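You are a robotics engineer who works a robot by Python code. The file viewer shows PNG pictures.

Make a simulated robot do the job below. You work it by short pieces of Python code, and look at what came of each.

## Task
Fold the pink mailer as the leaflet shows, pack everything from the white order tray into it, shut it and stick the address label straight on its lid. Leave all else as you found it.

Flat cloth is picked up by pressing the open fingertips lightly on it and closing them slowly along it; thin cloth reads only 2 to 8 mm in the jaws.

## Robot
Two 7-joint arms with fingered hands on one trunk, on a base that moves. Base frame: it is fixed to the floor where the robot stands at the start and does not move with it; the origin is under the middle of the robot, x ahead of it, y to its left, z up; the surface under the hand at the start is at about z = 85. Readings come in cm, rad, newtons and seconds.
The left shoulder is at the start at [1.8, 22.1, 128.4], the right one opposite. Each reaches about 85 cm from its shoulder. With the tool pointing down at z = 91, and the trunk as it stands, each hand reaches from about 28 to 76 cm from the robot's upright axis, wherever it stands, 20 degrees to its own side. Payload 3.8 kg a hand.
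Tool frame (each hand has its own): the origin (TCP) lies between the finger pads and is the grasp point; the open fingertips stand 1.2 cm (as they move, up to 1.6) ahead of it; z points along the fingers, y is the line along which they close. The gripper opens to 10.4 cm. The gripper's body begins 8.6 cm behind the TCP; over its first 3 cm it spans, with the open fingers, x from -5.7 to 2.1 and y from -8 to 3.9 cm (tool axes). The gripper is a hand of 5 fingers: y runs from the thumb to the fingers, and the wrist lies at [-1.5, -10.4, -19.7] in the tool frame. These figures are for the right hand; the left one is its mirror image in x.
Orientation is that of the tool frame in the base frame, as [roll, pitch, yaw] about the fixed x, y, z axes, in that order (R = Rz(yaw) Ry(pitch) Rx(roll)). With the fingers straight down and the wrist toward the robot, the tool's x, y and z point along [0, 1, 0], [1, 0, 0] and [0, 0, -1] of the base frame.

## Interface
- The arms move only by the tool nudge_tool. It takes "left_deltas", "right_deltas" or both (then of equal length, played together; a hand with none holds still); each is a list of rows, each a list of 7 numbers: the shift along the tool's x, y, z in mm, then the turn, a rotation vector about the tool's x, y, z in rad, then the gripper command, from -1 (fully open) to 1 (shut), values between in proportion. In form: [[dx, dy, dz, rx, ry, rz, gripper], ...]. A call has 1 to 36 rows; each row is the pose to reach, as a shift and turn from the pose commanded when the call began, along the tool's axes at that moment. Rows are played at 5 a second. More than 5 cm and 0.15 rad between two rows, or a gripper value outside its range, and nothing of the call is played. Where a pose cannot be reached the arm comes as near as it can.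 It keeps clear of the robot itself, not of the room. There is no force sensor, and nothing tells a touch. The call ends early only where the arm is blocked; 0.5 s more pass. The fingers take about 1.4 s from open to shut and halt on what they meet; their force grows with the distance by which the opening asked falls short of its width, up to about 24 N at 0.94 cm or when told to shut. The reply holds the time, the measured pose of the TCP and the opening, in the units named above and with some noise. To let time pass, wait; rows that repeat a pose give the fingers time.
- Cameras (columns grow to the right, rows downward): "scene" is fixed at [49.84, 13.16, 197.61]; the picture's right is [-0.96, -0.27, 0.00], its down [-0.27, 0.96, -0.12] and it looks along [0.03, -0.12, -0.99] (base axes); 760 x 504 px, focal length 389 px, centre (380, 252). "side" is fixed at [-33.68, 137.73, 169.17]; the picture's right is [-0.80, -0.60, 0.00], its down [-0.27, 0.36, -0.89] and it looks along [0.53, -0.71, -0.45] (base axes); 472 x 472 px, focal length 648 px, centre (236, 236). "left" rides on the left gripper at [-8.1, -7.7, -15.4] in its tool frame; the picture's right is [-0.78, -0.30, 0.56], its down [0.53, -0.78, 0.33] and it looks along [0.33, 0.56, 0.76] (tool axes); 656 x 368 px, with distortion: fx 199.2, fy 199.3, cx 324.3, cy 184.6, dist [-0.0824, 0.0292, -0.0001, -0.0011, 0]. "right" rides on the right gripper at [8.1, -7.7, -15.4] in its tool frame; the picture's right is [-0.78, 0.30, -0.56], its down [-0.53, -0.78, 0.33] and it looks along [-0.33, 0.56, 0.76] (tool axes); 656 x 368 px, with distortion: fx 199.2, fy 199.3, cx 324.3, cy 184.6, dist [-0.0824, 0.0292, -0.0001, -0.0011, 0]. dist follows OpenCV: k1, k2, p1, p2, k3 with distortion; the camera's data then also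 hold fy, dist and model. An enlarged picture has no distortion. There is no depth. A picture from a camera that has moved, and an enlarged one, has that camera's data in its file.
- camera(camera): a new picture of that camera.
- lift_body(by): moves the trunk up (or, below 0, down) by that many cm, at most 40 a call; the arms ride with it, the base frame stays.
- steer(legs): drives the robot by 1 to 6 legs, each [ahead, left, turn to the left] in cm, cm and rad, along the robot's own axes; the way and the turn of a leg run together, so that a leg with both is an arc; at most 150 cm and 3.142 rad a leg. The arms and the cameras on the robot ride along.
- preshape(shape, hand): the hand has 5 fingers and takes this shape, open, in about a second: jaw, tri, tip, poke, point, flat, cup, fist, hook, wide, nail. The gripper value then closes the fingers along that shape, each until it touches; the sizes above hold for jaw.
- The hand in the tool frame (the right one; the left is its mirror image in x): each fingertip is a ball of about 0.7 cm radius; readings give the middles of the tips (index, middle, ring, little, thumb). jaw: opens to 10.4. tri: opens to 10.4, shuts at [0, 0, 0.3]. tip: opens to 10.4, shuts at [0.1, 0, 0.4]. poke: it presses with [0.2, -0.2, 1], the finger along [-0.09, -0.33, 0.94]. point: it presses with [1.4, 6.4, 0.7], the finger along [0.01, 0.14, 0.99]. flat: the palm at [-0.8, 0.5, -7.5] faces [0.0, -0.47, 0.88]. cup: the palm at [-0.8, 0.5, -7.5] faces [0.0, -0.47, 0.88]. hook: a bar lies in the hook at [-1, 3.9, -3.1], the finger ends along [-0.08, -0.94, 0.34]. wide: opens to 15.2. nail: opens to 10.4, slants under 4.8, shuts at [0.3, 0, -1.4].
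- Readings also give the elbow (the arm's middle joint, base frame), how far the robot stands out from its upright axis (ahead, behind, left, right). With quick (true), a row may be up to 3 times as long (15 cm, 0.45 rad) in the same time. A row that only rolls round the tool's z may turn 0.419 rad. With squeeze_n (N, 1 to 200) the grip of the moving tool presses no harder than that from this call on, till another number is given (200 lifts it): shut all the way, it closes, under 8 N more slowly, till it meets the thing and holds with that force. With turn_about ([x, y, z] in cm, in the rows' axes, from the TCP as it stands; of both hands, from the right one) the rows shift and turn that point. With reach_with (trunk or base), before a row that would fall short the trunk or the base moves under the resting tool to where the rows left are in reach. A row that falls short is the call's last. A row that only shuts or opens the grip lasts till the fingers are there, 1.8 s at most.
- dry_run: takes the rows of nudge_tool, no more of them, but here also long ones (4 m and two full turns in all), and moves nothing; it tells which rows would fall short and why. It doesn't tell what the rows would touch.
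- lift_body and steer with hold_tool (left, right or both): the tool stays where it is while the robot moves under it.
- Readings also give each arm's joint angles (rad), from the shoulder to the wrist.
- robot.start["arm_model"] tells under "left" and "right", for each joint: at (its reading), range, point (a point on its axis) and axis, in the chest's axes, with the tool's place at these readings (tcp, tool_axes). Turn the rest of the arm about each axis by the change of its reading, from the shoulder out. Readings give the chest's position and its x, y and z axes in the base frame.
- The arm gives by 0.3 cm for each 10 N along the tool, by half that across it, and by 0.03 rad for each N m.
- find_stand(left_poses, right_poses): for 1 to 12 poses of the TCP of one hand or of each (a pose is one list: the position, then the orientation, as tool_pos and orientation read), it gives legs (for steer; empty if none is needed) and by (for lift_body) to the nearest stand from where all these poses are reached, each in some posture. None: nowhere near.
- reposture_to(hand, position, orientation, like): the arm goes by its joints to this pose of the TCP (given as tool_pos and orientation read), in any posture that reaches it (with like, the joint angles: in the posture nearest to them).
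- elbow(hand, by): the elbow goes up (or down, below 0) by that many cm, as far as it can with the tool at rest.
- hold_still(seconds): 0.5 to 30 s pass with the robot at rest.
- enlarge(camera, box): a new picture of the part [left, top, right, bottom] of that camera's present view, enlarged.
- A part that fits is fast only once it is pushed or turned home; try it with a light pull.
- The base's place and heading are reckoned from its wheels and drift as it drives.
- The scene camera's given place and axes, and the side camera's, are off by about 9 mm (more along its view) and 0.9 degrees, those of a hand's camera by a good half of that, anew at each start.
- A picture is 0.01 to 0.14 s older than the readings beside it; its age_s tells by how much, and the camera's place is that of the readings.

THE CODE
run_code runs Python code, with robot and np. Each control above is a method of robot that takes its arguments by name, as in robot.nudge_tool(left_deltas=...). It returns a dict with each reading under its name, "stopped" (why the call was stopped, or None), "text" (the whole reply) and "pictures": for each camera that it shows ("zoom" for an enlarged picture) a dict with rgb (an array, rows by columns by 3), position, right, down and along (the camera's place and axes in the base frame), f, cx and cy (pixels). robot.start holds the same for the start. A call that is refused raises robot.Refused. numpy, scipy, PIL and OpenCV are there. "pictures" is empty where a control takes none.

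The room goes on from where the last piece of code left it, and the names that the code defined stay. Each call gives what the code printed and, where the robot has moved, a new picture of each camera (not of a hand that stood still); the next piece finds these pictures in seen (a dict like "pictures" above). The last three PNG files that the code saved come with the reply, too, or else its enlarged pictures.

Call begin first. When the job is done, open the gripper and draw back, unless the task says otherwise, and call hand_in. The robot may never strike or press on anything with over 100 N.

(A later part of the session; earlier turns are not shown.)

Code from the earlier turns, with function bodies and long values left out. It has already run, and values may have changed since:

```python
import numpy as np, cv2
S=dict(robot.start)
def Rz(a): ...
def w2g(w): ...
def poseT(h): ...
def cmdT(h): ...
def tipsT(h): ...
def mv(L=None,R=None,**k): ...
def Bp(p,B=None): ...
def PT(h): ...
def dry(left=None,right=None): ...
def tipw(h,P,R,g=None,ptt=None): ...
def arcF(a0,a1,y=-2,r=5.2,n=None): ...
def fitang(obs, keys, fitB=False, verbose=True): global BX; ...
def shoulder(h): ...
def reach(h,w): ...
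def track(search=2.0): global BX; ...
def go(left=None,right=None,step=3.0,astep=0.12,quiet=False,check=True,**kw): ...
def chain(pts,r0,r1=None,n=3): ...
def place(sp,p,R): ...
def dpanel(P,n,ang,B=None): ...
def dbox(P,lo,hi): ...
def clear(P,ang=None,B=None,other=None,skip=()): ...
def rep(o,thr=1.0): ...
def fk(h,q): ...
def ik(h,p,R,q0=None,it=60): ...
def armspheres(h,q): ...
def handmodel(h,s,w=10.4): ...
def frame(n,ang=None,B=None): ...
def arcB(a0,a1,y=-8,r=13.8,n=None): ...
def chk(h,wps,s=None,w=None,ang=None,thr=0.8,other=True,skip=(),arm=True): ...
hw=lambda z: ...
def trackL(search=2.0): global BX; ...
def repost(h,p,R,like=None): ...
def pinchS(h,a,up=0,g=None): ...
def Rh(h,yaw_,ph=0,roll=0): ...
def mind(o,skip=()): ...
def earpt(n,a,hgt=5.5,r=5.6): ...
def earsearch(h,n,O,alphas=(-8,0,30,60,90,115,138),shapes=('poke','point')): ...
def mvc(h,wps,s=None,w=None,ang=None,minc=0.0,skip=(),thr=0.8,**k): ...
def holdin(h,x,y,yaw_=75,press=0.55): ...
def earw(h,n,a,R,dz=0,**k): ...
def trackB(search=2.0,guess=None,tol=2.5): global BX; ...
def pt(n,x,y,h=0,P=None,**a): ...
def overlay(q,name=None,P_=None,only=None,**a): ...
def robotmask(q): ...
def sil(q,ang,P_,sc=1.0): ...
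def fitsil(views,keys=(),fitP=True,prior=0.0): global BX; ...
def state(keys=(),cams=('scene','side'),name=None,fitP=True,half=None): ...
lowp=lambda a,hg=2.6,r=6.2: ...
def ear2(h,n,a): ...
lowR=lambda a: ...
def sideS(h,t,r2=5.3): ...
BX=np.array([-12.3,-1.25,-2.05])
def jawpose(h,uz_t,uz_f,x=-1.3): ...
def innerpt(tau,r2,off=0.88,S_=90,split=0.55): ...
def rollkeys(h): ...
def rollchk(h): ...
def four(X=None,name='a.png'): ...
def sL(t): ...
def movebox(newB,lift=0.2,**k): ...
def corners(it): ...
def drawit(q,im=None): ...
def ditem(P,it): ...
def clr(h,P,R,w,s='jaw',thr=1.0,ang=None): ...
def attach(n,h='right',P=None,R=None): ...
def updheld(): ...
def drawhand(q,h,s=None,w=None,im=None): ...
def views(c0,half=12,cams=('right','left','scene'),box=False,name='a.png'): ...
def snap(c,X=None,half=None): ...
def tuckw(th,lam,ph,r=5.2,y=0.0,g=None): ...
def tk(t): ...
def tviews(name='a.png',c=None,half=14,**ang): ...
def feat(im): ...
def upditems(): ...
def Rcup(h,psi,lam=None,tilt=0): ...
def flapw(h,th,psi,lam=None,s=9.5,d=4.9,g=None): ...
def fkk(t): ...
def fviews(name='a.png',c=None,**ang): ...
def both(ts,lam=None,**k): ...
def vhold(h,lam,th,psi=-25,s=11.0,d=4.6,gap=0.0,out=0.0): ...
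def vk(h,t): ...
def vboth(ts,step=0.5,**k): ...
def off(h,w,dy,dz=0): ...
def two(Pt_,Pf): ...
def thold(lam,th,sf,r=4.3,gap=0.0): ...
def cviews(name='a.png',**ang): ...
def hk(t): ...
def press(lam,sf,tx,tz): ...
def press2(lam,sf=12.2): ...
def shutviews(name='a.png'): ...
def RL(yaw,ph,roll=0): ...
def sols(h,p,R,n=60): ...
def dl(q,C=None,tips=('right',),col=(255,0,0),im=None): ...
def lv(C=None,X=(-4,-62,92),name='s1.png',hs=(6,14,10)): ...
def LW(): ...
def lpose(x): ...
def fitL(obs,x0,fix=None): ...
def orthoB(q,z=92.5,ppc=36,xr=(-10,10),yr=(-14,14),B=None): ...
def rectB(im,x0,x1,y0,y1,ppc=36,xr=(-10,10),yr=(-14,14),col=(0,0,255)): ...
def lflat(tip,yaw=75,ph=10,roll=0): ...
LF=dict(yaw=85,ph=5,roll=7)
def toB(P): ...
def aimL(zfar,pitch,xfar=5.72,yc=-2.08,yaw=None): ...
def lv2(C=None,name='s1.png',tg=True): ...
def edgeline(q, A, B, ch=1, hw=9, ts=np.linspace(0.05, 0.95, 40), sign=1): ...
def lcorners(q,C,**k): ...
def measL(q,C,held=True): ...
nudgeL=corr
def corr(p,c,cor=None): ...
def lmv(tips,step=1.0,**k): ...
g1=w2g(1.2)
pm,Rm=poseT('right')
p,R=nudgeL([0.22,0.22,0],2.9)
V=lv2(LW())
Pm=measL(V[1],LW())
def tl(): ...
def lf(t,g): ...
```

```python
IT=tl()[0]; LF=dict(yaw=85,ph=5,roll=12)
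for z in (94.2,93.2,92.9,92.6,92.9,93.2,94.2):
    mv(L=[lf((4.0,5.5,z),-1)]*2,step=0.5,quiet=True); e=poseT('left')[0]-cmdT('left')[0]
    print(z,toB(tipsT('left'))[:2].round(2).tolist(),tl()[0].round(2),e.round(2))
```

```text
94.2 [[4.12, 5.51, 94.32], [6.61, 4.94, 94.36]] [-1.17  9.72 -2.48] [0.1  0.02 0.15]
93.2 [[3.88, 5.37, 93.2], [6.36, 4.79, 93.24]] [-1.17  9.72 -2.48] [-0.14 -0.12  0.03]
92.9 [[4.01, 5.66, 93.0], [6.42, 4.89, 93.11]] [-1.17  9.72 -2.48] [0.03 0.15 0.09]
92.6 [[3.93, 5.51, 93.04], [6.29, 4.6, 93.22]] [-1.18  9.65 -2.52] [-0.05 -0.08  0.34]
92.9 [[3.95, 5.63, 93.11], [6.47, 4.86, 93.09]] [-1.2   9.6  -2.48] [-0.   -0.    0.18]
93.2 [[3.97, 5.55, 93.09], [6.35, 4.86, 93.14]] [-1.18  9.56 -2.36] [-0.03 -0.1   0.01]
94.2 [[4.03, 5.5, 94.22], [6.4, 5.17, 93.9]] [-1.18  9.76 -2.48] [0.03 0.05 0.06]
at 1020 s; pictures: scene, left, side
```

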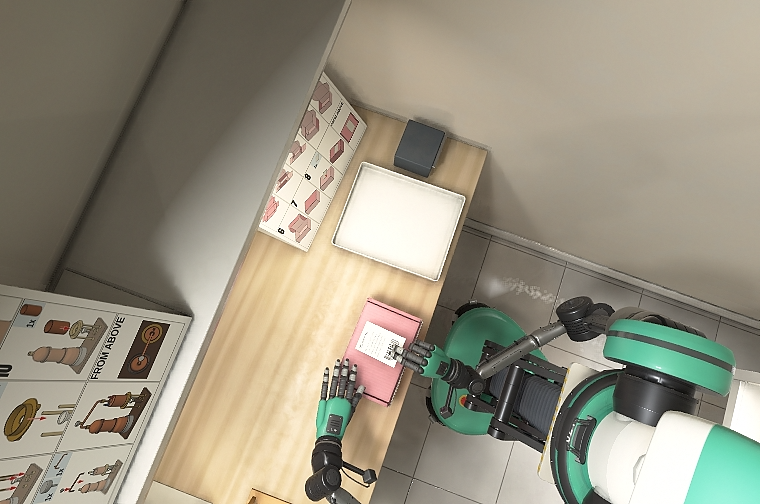

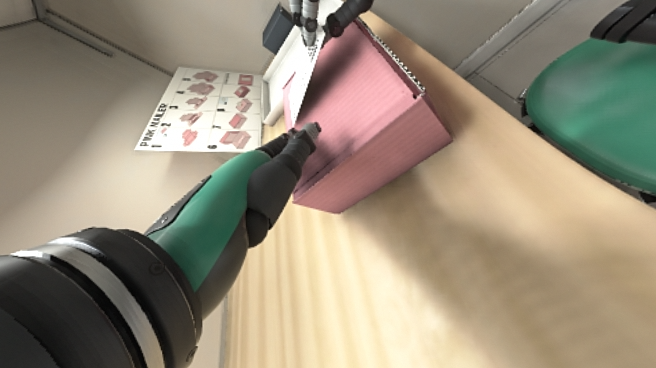

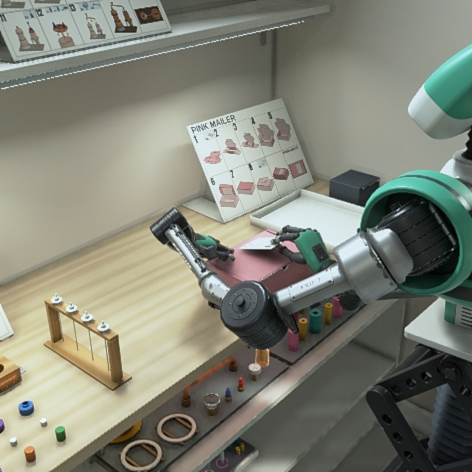

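```python
TLf=np.array([[-1.17,9.72,-2.48],[1.19,10.51,-1.94],[3.33,9.81,-2.43],[5.53,7.44,-3.49],[-4.08,5.68,-4.72]]); IT=TLf[0]
for c in [dict(yaw=85,ph=5,roll=12),dict(yaw=92,ph=-3,roll=14),dict(yaw=95,ph=0,roll=15),dict(yaw=100,ph=0,roll=15)]:
    w=lflat(Bp([4.95,-2.0,93.4]),**c); Pb=toB(TLf@w[1].T+w[0]); q,e=ik('left',w[0],w[1])
    print(c,reach('left',w),round(e,3),q.round(1),Pb[[1,2,4]].round(2).tolist(),'label z under thumb %.2f'%(92.55+(5.75-Pb[4,0])*0.28))
mv(L=[lf((4.0,5.5,96),-1)],quiet=True)
p,R=nudgeL([0.1,0.08,-0.85],0.3)
mv(R=[(p,R,1),(p,R,1)],step=0.25,astep=0.02)
C=LW(); C[2:,2]=92.55
V=lv2(None); Pm=measL(V[1],C)
```

```text
{'yaw': 85, 'ph': 5, 'roll': 12} [53.4] 0.001 [ 0.9  0.5 -0.8  1.3  1.4 -1.2 -1.2] [[7.43, -2.58, 93.43], [9.35, -1.63, 94.29], [1.29, 1.86, 94.63]] label z under thumb 93.80
{'yaw': 92, 'ph': -3, 'roll': 14} [54.7] 0.002 [ 1.   0.4 -0.8  1.2  1.4 -1.3 -1.2] [[7.34, -2.88, 93.41], [9.32, -2.3, 94.43], [1.72, 2.07, 95.08]] label z under thumb 93.68
{'yaw': 95, 'ph': 0, 'roll': 15} [55.7] 0.002 [ 1.   0.4 -0.8  1.1  1.4 -1.3 -1.4] [[7.29, -3.0, 93.49], [9.29, -2.47, 94.52], [1.92, 2.32, 94.81]] label z under thumb 93.62
{'yaw': 100, 'ph': 0, 'roll': 15} [57.4] 0.0 [ 1.1  0.3 -0.8  1.   1.4 -1.3 -1.5] [[7.2, -3.2, 93.49], [9.23, -2.85, 94.52], [2.31, 2.57, 94.81]] label z under thumb 93.51
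right T [-9.22 -7.72 95.72] err [0.13 0.16 0.03] aerr 0.004 w 0.0 elb [-53. -32.  93.] q [ 0.1   0.2  -0.87  1.71  1.23  1.01 -1.3 ]
[[467.6, 400.0], [538.8, 215.0], [282.9, 105.1], [212.4, 282.6]]
[[-5.06, 1.71, 95.76], [-5.02, -5.88, 95.75], [5.98, -5.88, 92.55], [5.9, 1.72, 92.55]]
yaws [0.06 0.03 0.58 0.32] far mid [ 5.94 -2.08 92.55] centre [ 0.45 -2.08 94.15]
at 1022 s; pictures: scene, right, left, side, s1.png
```

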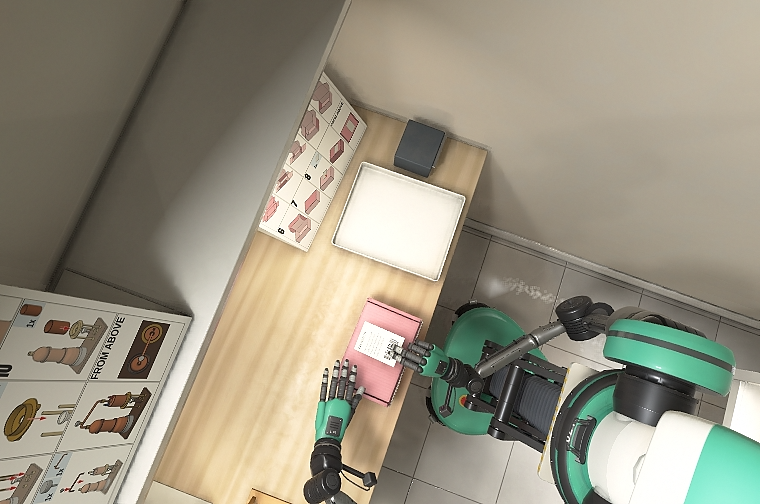

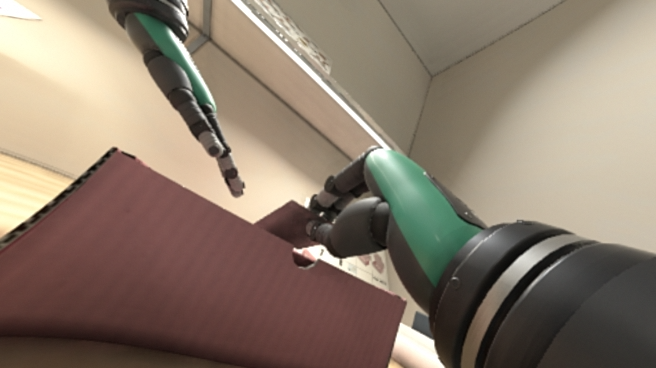

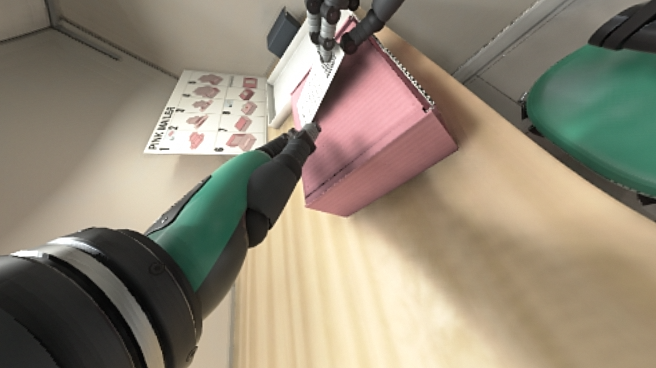

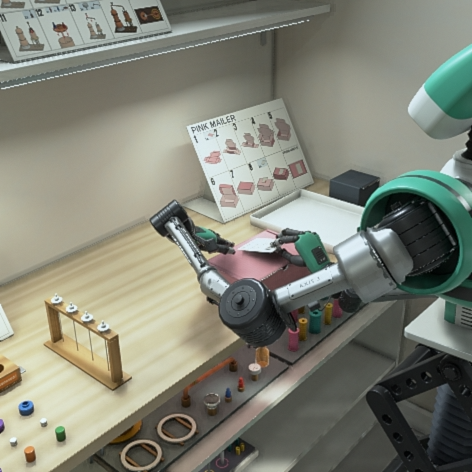

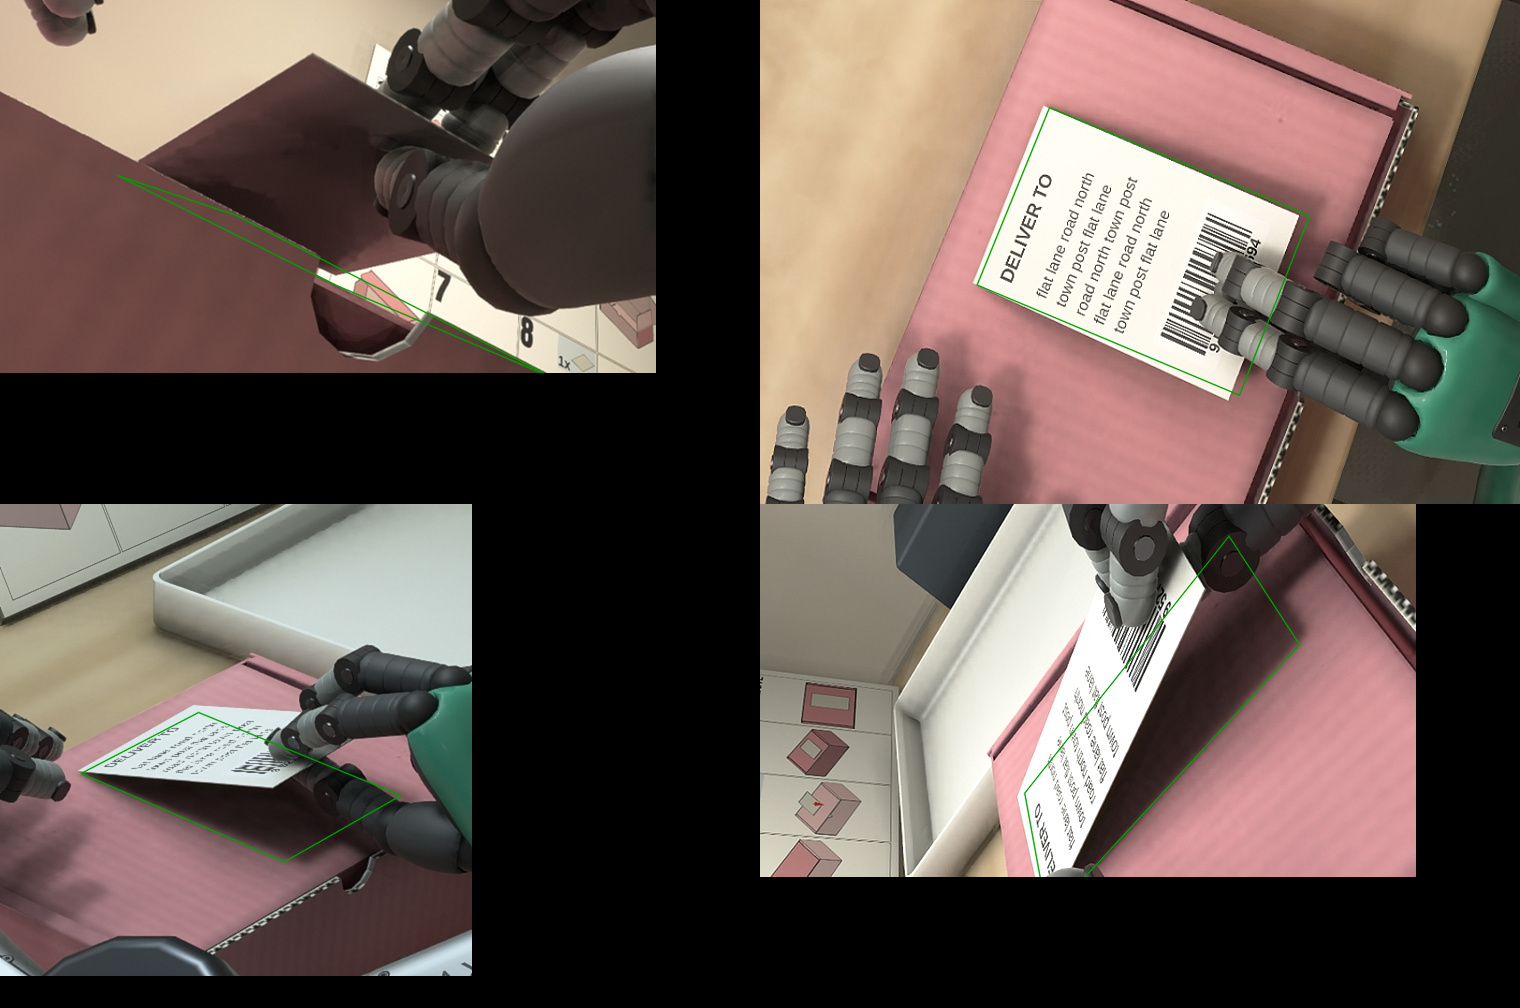

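```python
LF=dict(yaw=92,ph=-3,roll=15)
mv(L=[lf((5.1,-2.0,96),-1),lf((5.1,-2.0,94.0),-1),lf((5.1,-2.0,94.0),-1)],step=1.0)
print(toB(tipsT('left')).round(2).tolist(),tl()[:2].round(2).tolist())
mv(L=[lf((5.1,-1.95,93.1),-1)]*2,step=0.2)
print(toB(tipsT('left')).round(2).tolist(),tl()[:2].round(2).tolist())
V=lv2(None); Pm=measL(V[1],Pm)
```

```text
left T [ 2.17  1.57 92.45] err [ 0.07 -0.09  0.03] aerr 0.005 w 0.03 elb [-30.  26. 108.] q [ 1.05  0.43 -0.83  1.21  1.34 -1.29 -1.23]
[[5.21, -2.14, 94.0], [7.54, -2.71, 93.62], [9.57, -2.39, 95.12], [11.49, -0.16, 96.84], [1.95, 1.95, 95.63]] [[-1.18, 9.76, -2.48], [1.0, 10.28, -1.53]]
left T [ 2.12  1.6  91.72] err [ 0.02 -0.11  0.2 ] aerr 0.012 w 0.03 elb [-30.  26. 108.] q [ 1.03  0.43 -0.83  1.2   1.34 -1.27 -1.25]
[[5.2, -1.99, 93.47], [7.62, -2.85, 93.29], [9.54, -2.32, 94.49], [11.45, -0.07, 96.2], [1.91, 2.0, 94.95]] [[-1.14, 9.65, -2.58], [1.18, 10.45, -1.8]]
[[467.1, 401.0], [540.0, 216.1], [285.0, 105.5], [213.9, 283.2]]
[[-5.06, 1.75, 95.76], [-5.08, -5.86, 95.75], [5.89, -5.89, 92.55], [5.84, 1.72, 92.55]]
yaws [-0.16 -0.16  0.42 -0.17] far mid [ 5.86 -2.09 92.55] centre [ 0.4  -2.07 94.15]
at 1026 s; pictures: scene, left, side, s1.png
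```

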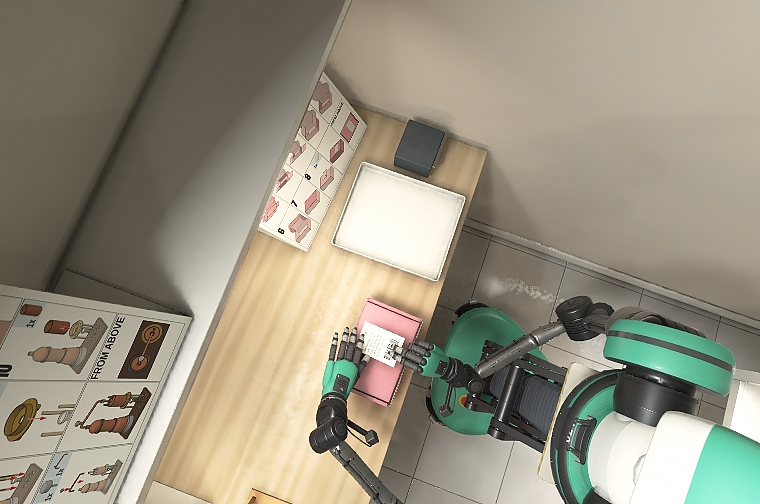

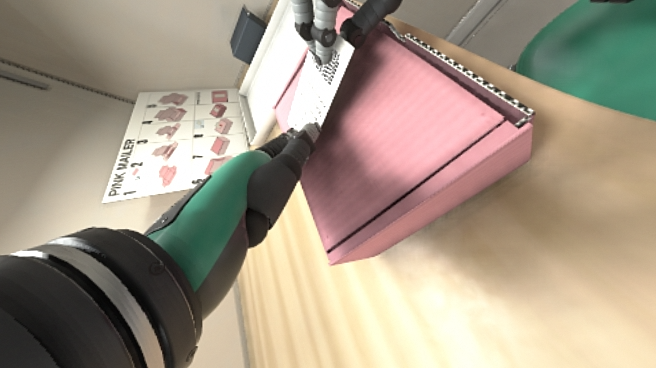

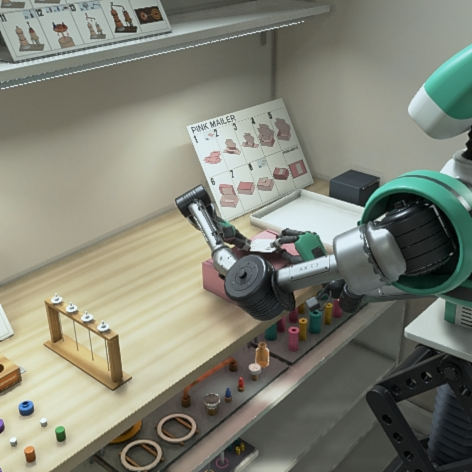

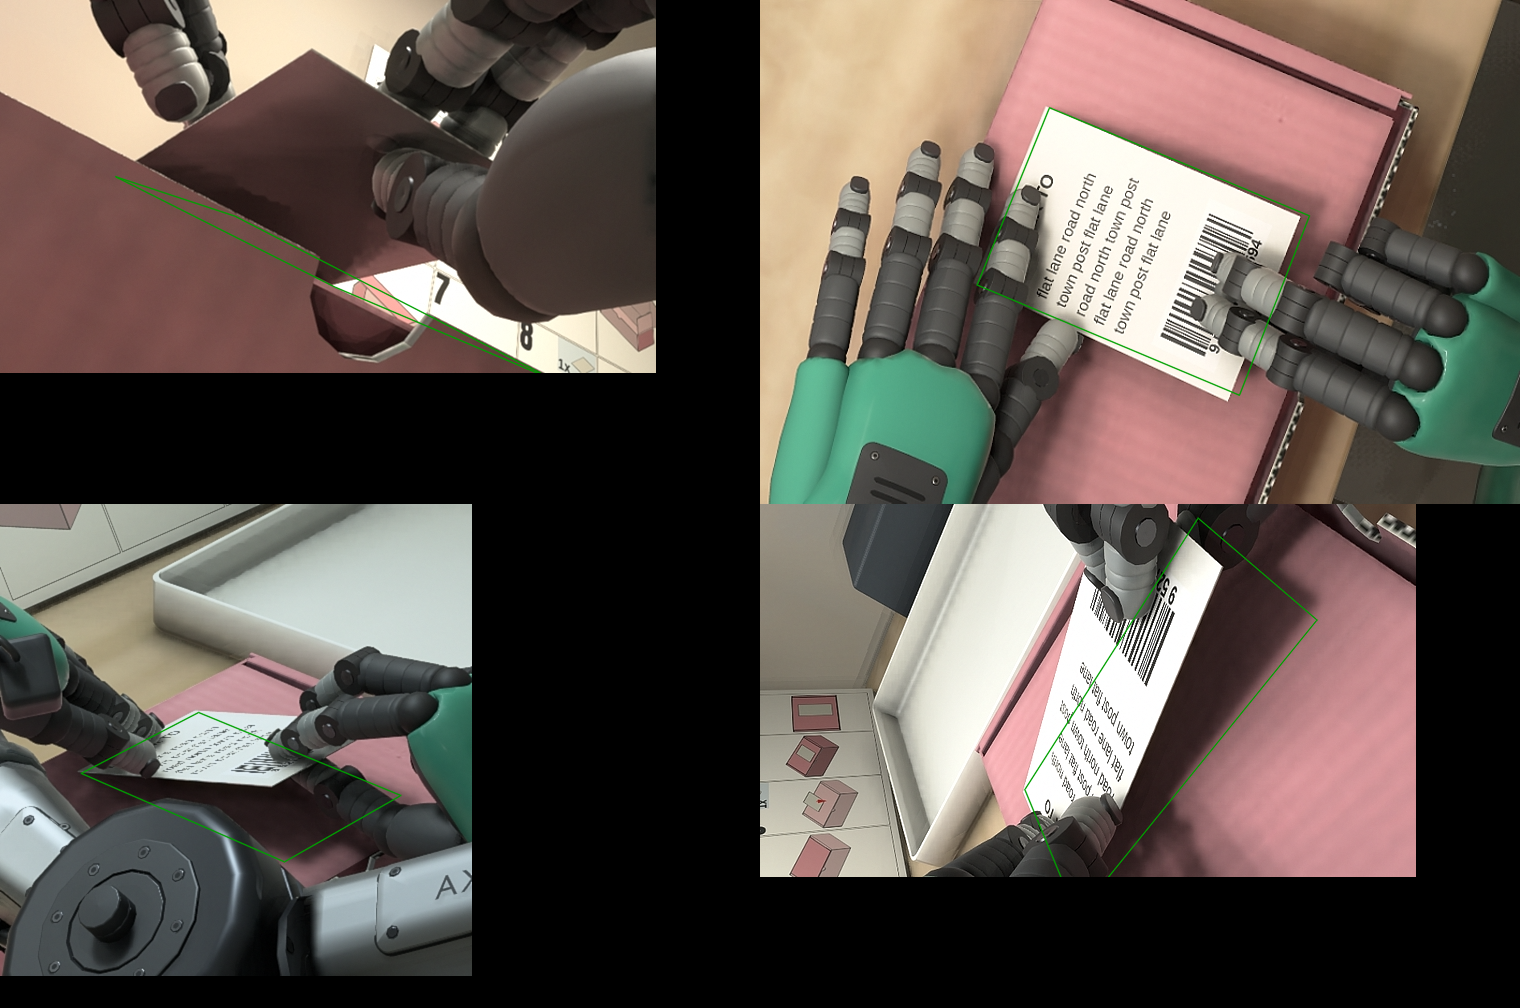

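```python
p,R=cmdT('right'); p=p+[0,0,0.25]
mvc('right',[(p,R,w2g(0.6)),(p,R,g1),(p,R,g1)],w=1.2,step=0.3,thr=2)
print(toB(tipsT('right')).round(2).tolist(),toB(tipsT('left'))[:2].round(2).tolist())
Pm[:2,2]=95.45
V=lv2(None); Pm=measL(V[1],Pm)
```

```text
right 3 steps; reach 44.7 44.7 {'F': (0.4, -10, 0), 'lid': (0.59, -8, 0), 'tuck': (0.61, -9, 0)}
right T [-9.27 -7.78 95.74] err [ 0.08  0.1  -0.2 ] aerr 0.004 w 1.25 elb [-53. -32.  93.] q [ 0.09  0.2  -0.87  1.72  1.23  1.   -1.3 ]
[[-3.01, -1.4, 96.84], [-3.14, -3.03, 96.89], [-9.4, -4.33, 96.3], [-10.23, -5.56, 96.48], [-3.86, -2.14, 94.24]] [[5.28, -1.98, 93.51], [7.56, -2.91, 93.31]]
[[474.5, 402.6], [546.7, 217.8], [290.5, 108.6], [219.1, 286.0]]
[[-5.38, 1.73, 95.45], [-5.38, -5.89, 95.45], [5.63, -5.87, 92.55], [5.6, 1.74, 92.55]]
yaws [0.04 0.14 0.26 0.  ] far mid [ 5.62 -2.06 92.55] centre [ 0.12 -2.07 94.  ]
at 1028 s; pictures: scene, right, side, s1.png
```

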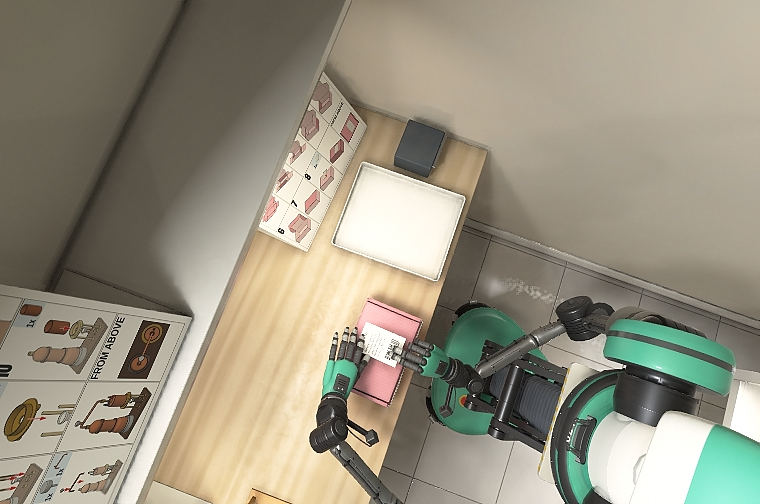

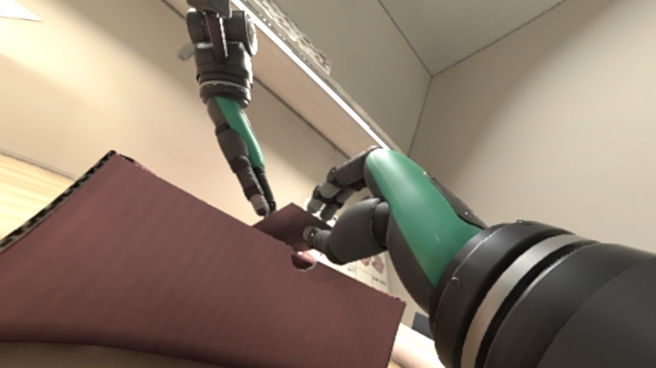

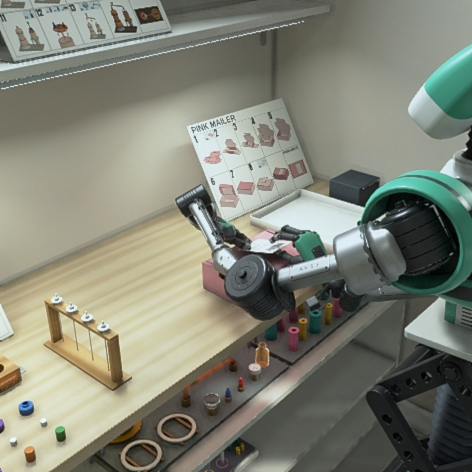

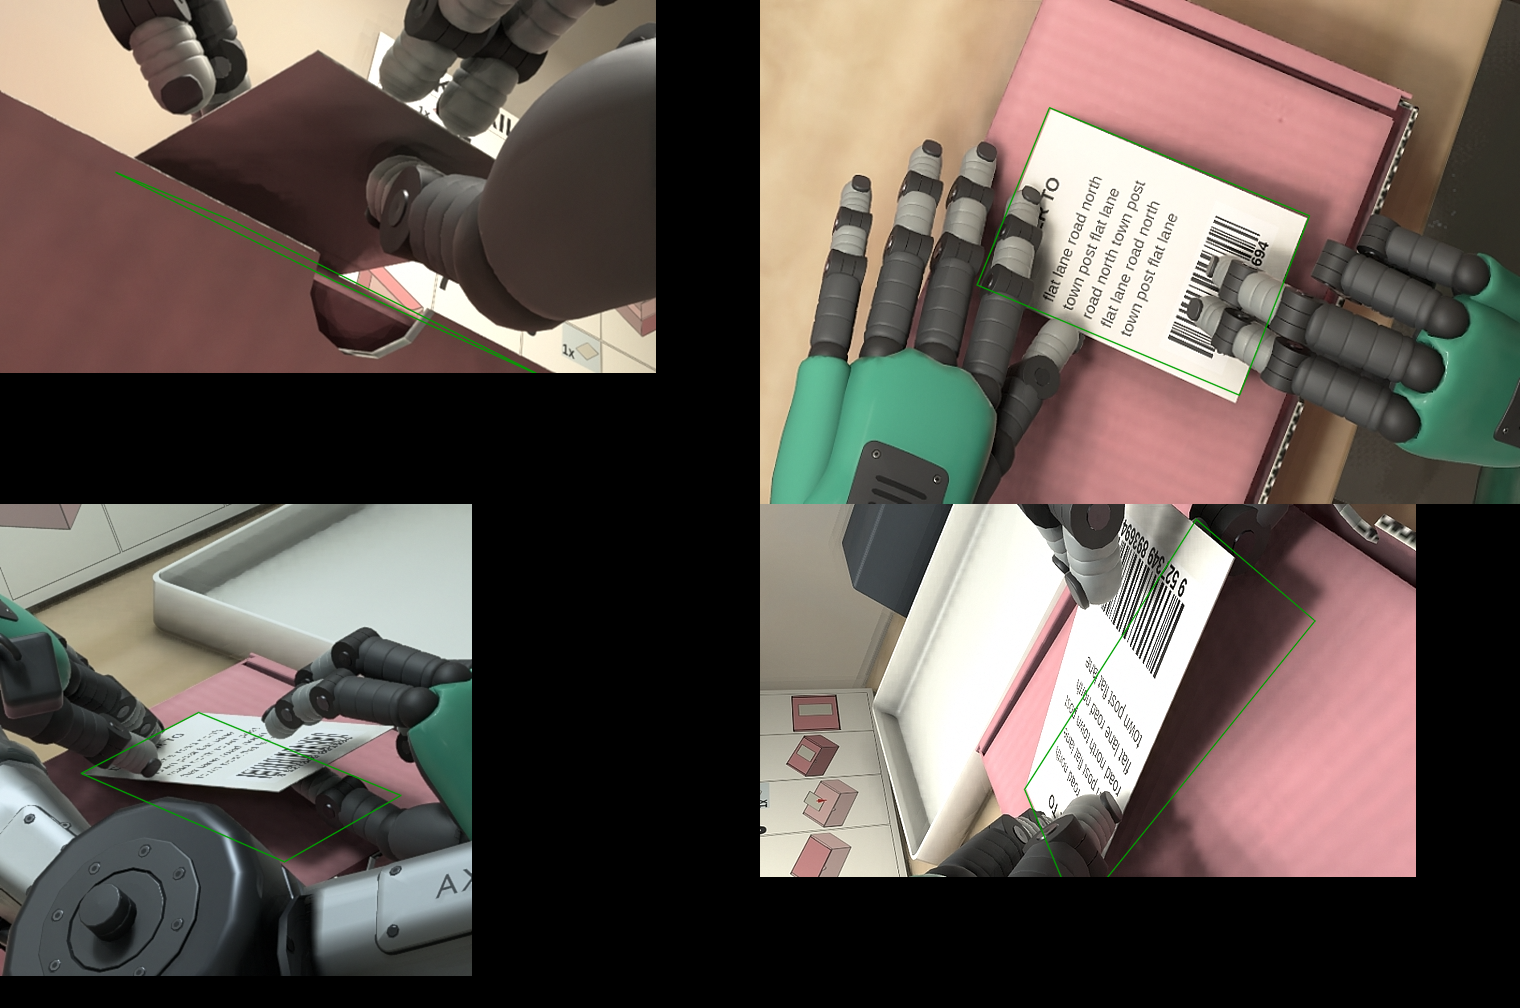

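```python
mv(L=[lf((5.1,-1.95,94.2),-1)],step=0.4,quiet=True)
LF=dict(yaw=92,ph=-8,roll=22)
w=lf((4.7,-2.0,93.3),-1); print(toB(TLf@w[1].T+w[0]).round(2).tolist())
mv(L=[lf((4.7,-2.0,94.3),-1),lf((4.7,-2.0,94.0),-1),lf((4.7,-2.0,94.0),-1)],step=0.5,astep=0.05)
print(toB(tipsT('left')).round(2).tolist(),tl()[:2].round(2).tolist())
mv(L=[lf((4.7,-1.95,93.15),-1)]*2,step=0.17)
print(toB(tipsT('left')).round(2).tolist(),tl()[:2].round(2).tolist())
V=lv2(None); Pm=measL(V[1],Pm)
```

```text
[[4.7, -2.0, 93.3], [7.06, -2.92, 93.57], [8.88, -2.46, 94.91], [10.59, -0.43, 97.03], [1.3, 1.98, 94.84]]
left T [ 2.03  1.68 93.54] err [ 0.09 -0.05  0.03] aerr 0.003 w 0.03 elb [-31.  27. 108.] q [ 1.03  0.48 -0.86  1.36  1.23 -1.25 -1.19]
[[4.77, -1.86, 93.99], [6.95, -2.97, 94.31], [8.93, -2.51, 95.65], [10.65, -0.48, 97.77], [1.37, 1.96, 95.56]] [[-1.19, 9.55, -2.42], [1.04, 10.52, -2.01]]
left T [ 1.95  1.56 92.8 ] err [ 0.   -0.21  0.14] aerr 0.007 w 0.03 elb [-31.  27. 108.] q [ 1.02  0.48 -0.86  1.35  1.23 -1.23 -1.2 ]
[[4.77, -2.23, 93.38], [6.9, -3.08, 93.63], [8.89, -2.61, 94.96], [10.61, -0.56, 97.06], [1.31, 1.84, 94.88]] [[-1.1, 9.79, -2.49], [1.04, 10.52, -2.01]]
[[474.9, 403.1], [546.5, 218.1], [290.0, 109.0], [219.7, 286.9]]
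[[-5.4, 1.75, 95.45], [-5.37, -5.88, 95.45], [5.65, -5.84, 92.55], [5.56, 1.76, 92.55]]
yaws [0.1  0.18 0.66 0.19] far mid [ 5.61 -2.04 92.55] centre [ 0.11 -2.05 94.  ]
at 1032 s; pictures: scene, left, side, s1.png
```

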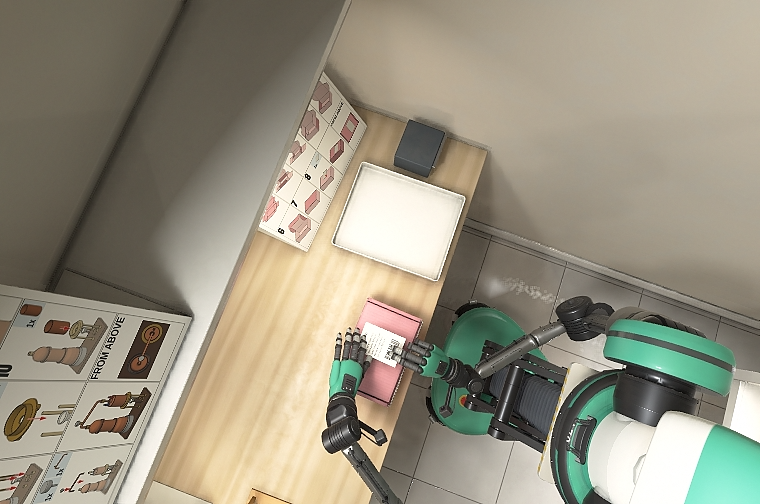

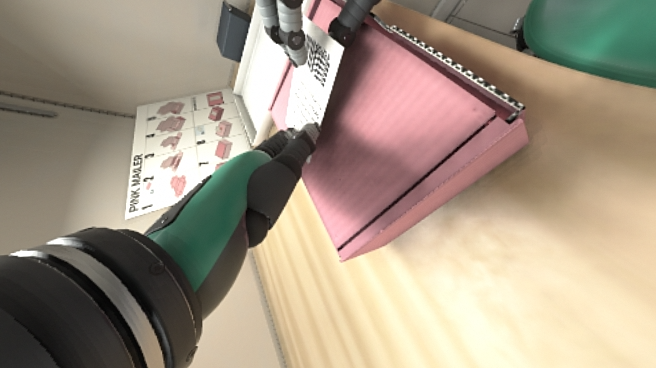

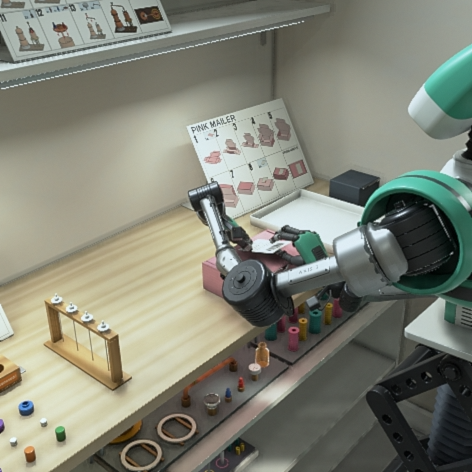

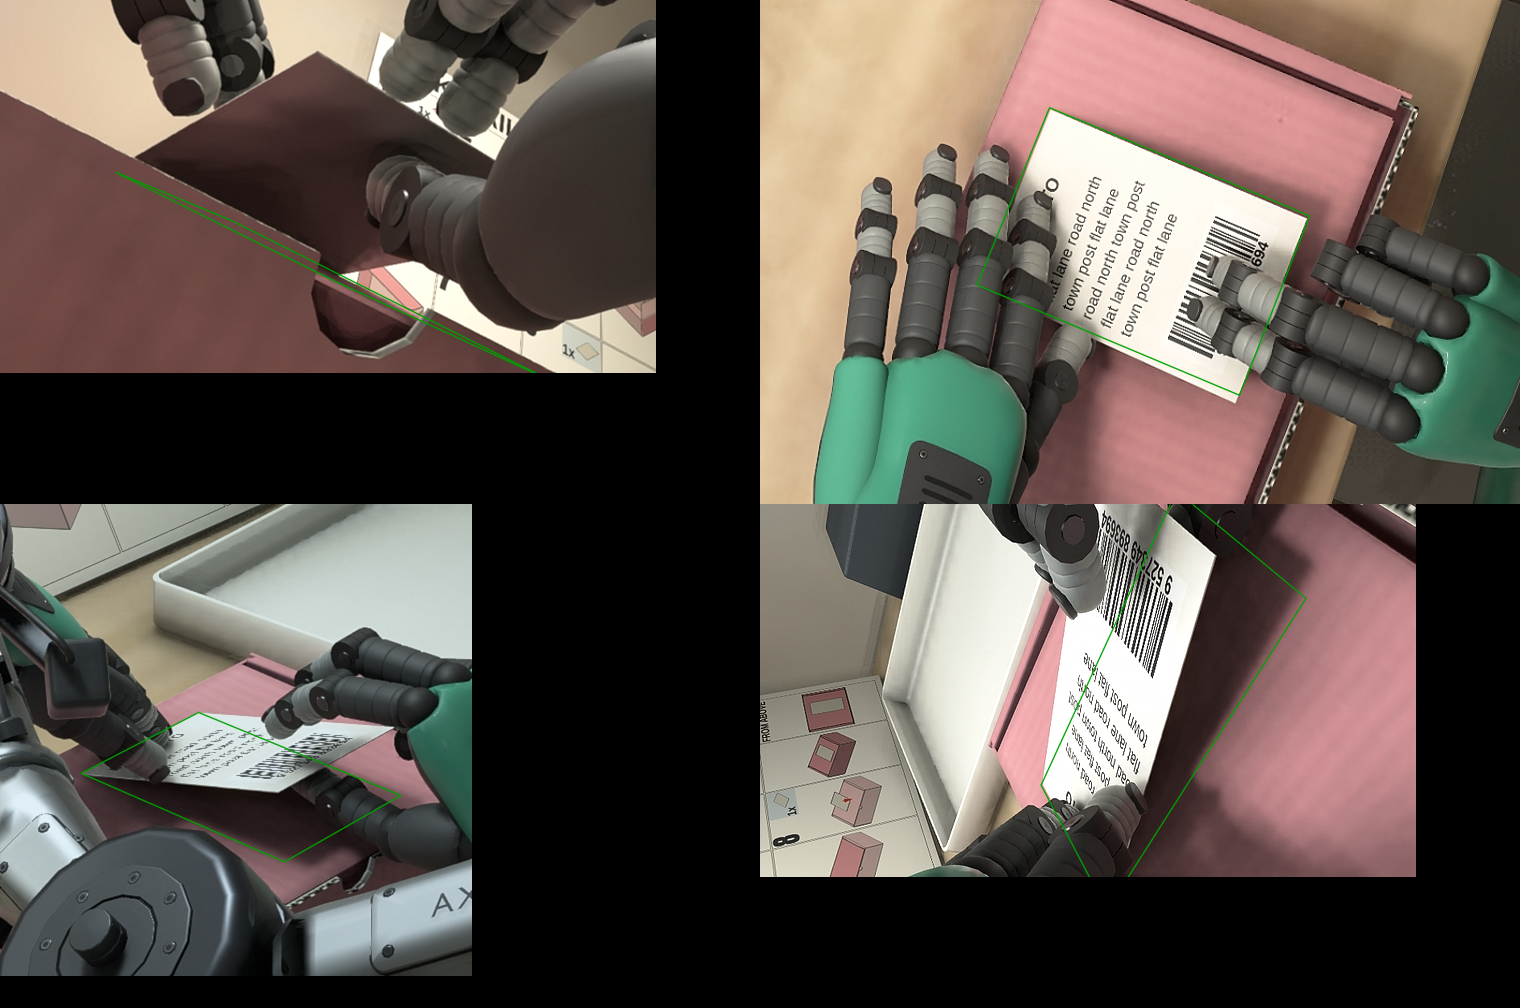

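```python
mv(L=[lf((4.7,-1.9,92.95),-1)]*2,step=0.1)
print(toB(tipsT('left')).round(2).tolist(),tl()[:2].round(2).tolist())
p,R=cmdT('right'); ex=Rz(BX[2])@[1,0,0]
mv(R=[(p-0.7*ex,R,g1)]*2,step=0.15)
print(toB(tipsT('right')).round(2).tolist(),toB(tipsT('left'))[:2].round(2).tolist())
V=lv2(None); Pm=measL(V[1],Pm)
```

```text
left T [ 1.99  1.65 92.59] err [ 0.04 -0.17  0.13] aerr 0.013 w 0.03 elb [-31.  27. 108.] q [ 1.01  0.48 -0.85  1.35  1.24 -1.23 -1.2 ]
[[4.8, -2.13, 93.24], [6.94, -2.98, 93.49], [8.92, -2.51, 94.82], [10.65, -0.44, 96.91], [1.35, 1.95, 94.71]] [[-1.1, 9.79, -2.49], [1.04, 10.52, -2.01]]
right T [-9.99 -7.71 95.71] err [ 0.06  0.14 -0.23] aerr 0.003 w 1.16 elb [-53. -32.  93.] q [ 0.07  0.21 -0.88  1.74  1.23  1.01 -1.31]
[[-3.74, -1.35, 96.8], [-3.87, -2.99, 96.86], [-10.15, -4.39, 96.41], [-10.89, -5.49, 96.39], [-4.58, -2.08, 94.35]] [[4.73, -1.95, 93.25], [6.94, -3.0, 93.51]]
[[476.5, 403.0], [548.0, 218.5], [290.3, 109.3], [219.1, 286.6]]
[[-5.46, 1.72, 95.45], [-5.43, -5.88, 95.45], [5.63, -5.84, 92.55], [5.59, 1.76, 92.55]]
yaws [0.23 0.25 0.31 0.18] far mid [ 5.61 -2.04 92.55] centre [ 0.08 -2.06 94.  ]
at 1034 s; pictures: scene, right, left, side, s1.png
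```

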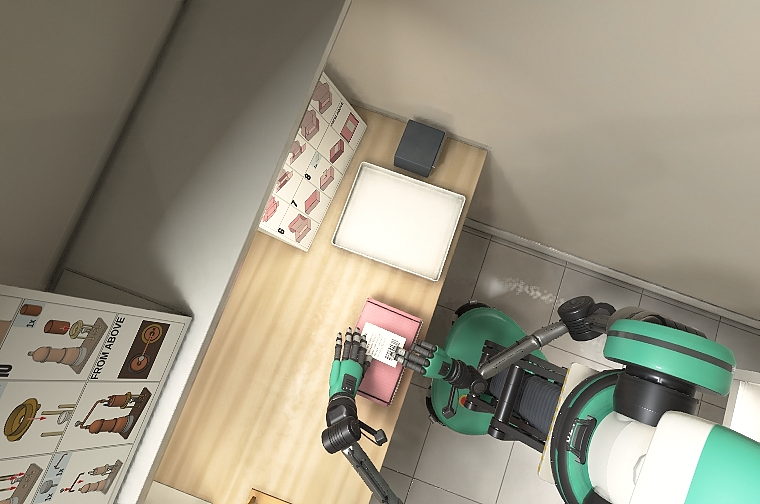

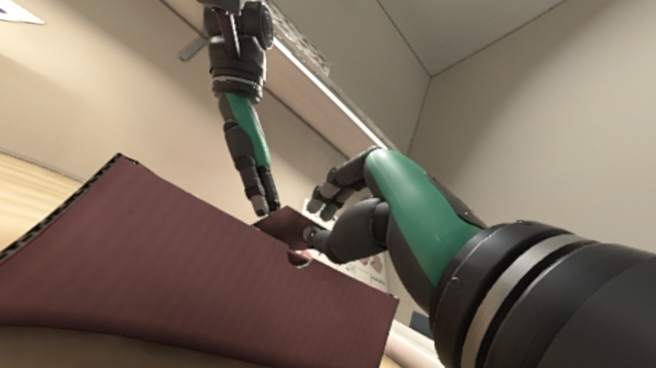

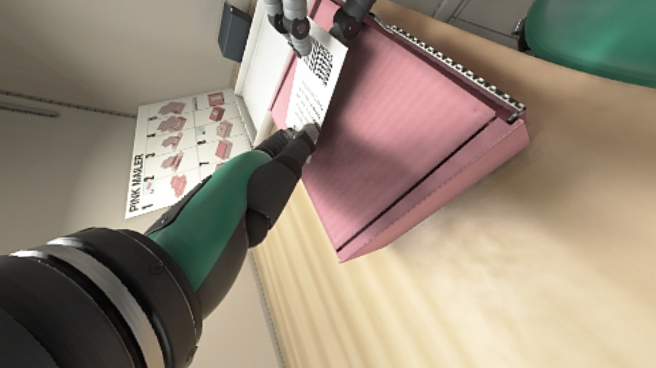

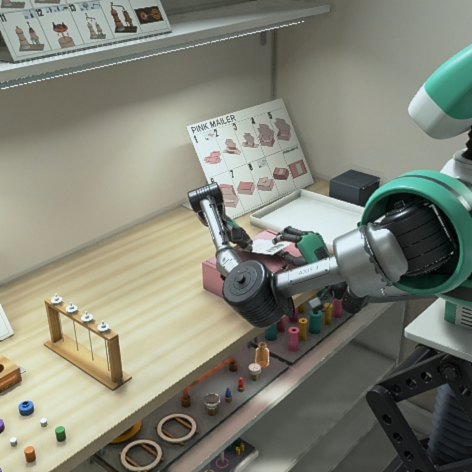

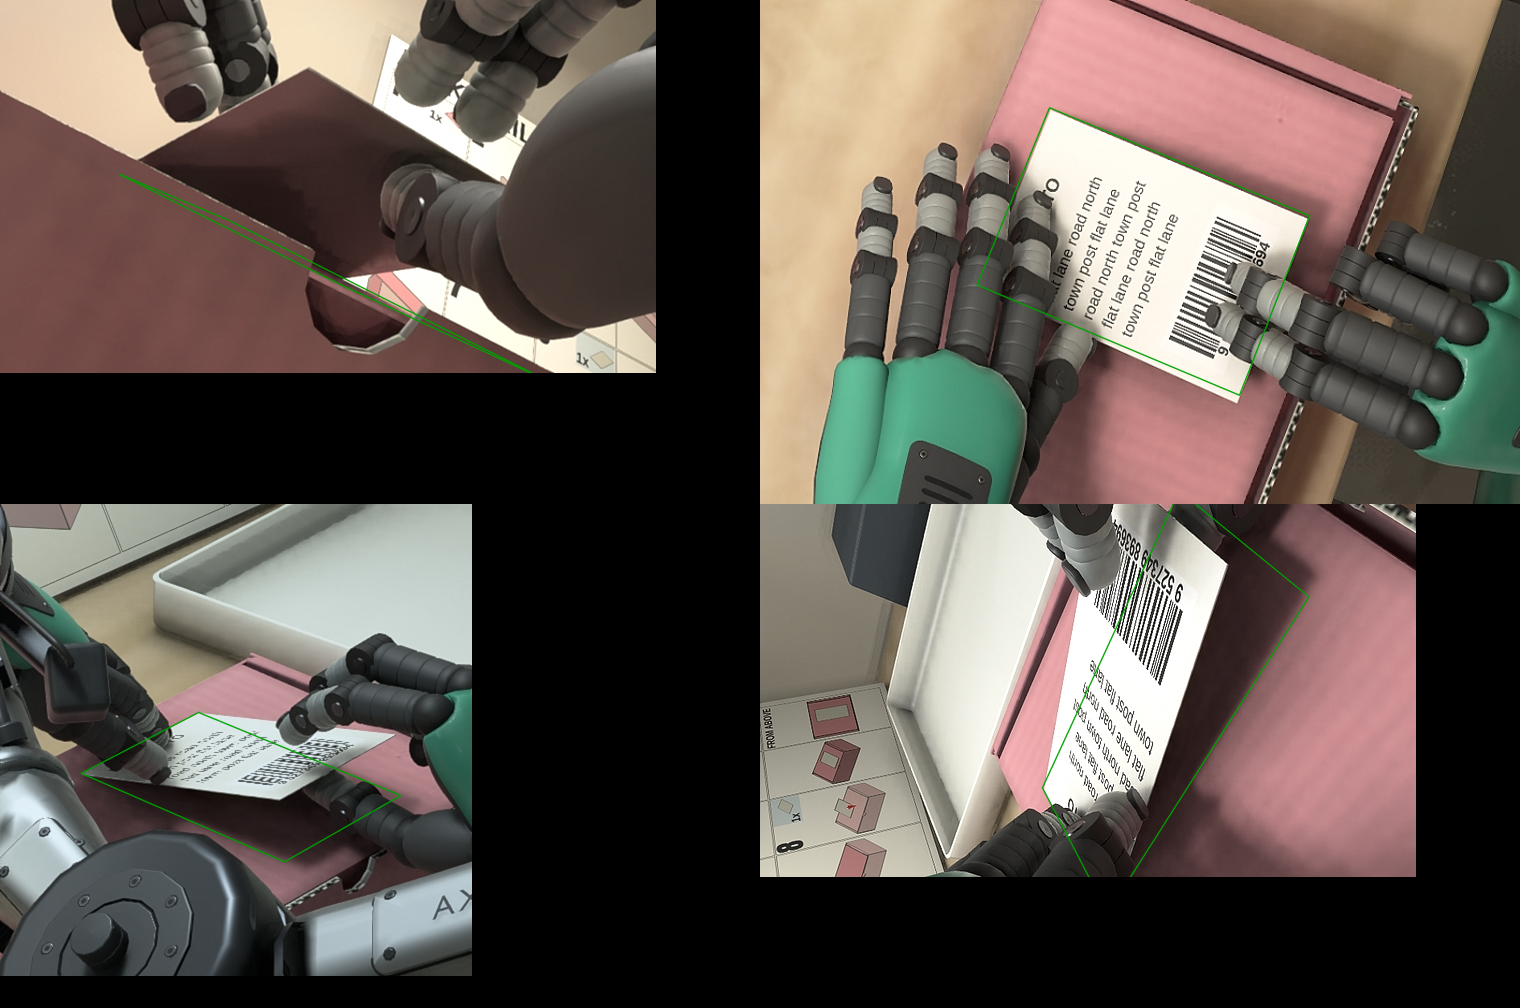

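```python
p,R=cmdT('right')
mv(R=[(p-1.3*ex,R,g1)]*2,step=0.15)
print(toB(tipsT('right')).round(2).tolist(),toB(tipsT('left'))[:2].round(2).tolist())
Pm[:2,2]=94.8
V=lv2(None); Pm=measL(V[1],Pm)
```

```text
right T [-11.33  -7.72  95.66] err [ 0.02  0.08 -0.28] aerr 0.004 w 1.21 elb [-54. -33.  93.] q [ 0.04  0.22 -0.89  1.77  1.21  1.02 -1.31]
[[-5.07, -1.41, 96.76], [-5.2, -3.05, 96.81], [-11.49, -4.45, 96.36], [-12.22, -5.55, 96.34], [-5.77, -2.17, 94.38]] [[4.86, -1.89, 93.33], [7.01, -2.95, 93.64]]
[[477.8, 402.6], [548.8, 218.4], [290.2, 109.4], [219.2, 286.8]]
[[-5.56, 1.76, 94.8], [-5.53, -5.87, 94.8], [5.64, -5.83, 92.55], [5.59, 1.77, 92.55]]
yaws [0.02 0.21 0.37 0.24] far mid [ 5.61 -2.03 92.55] centre [ 0.03 -2.04 93.68]
at 1037 s; pictures: scene, right, side, s1.png
```

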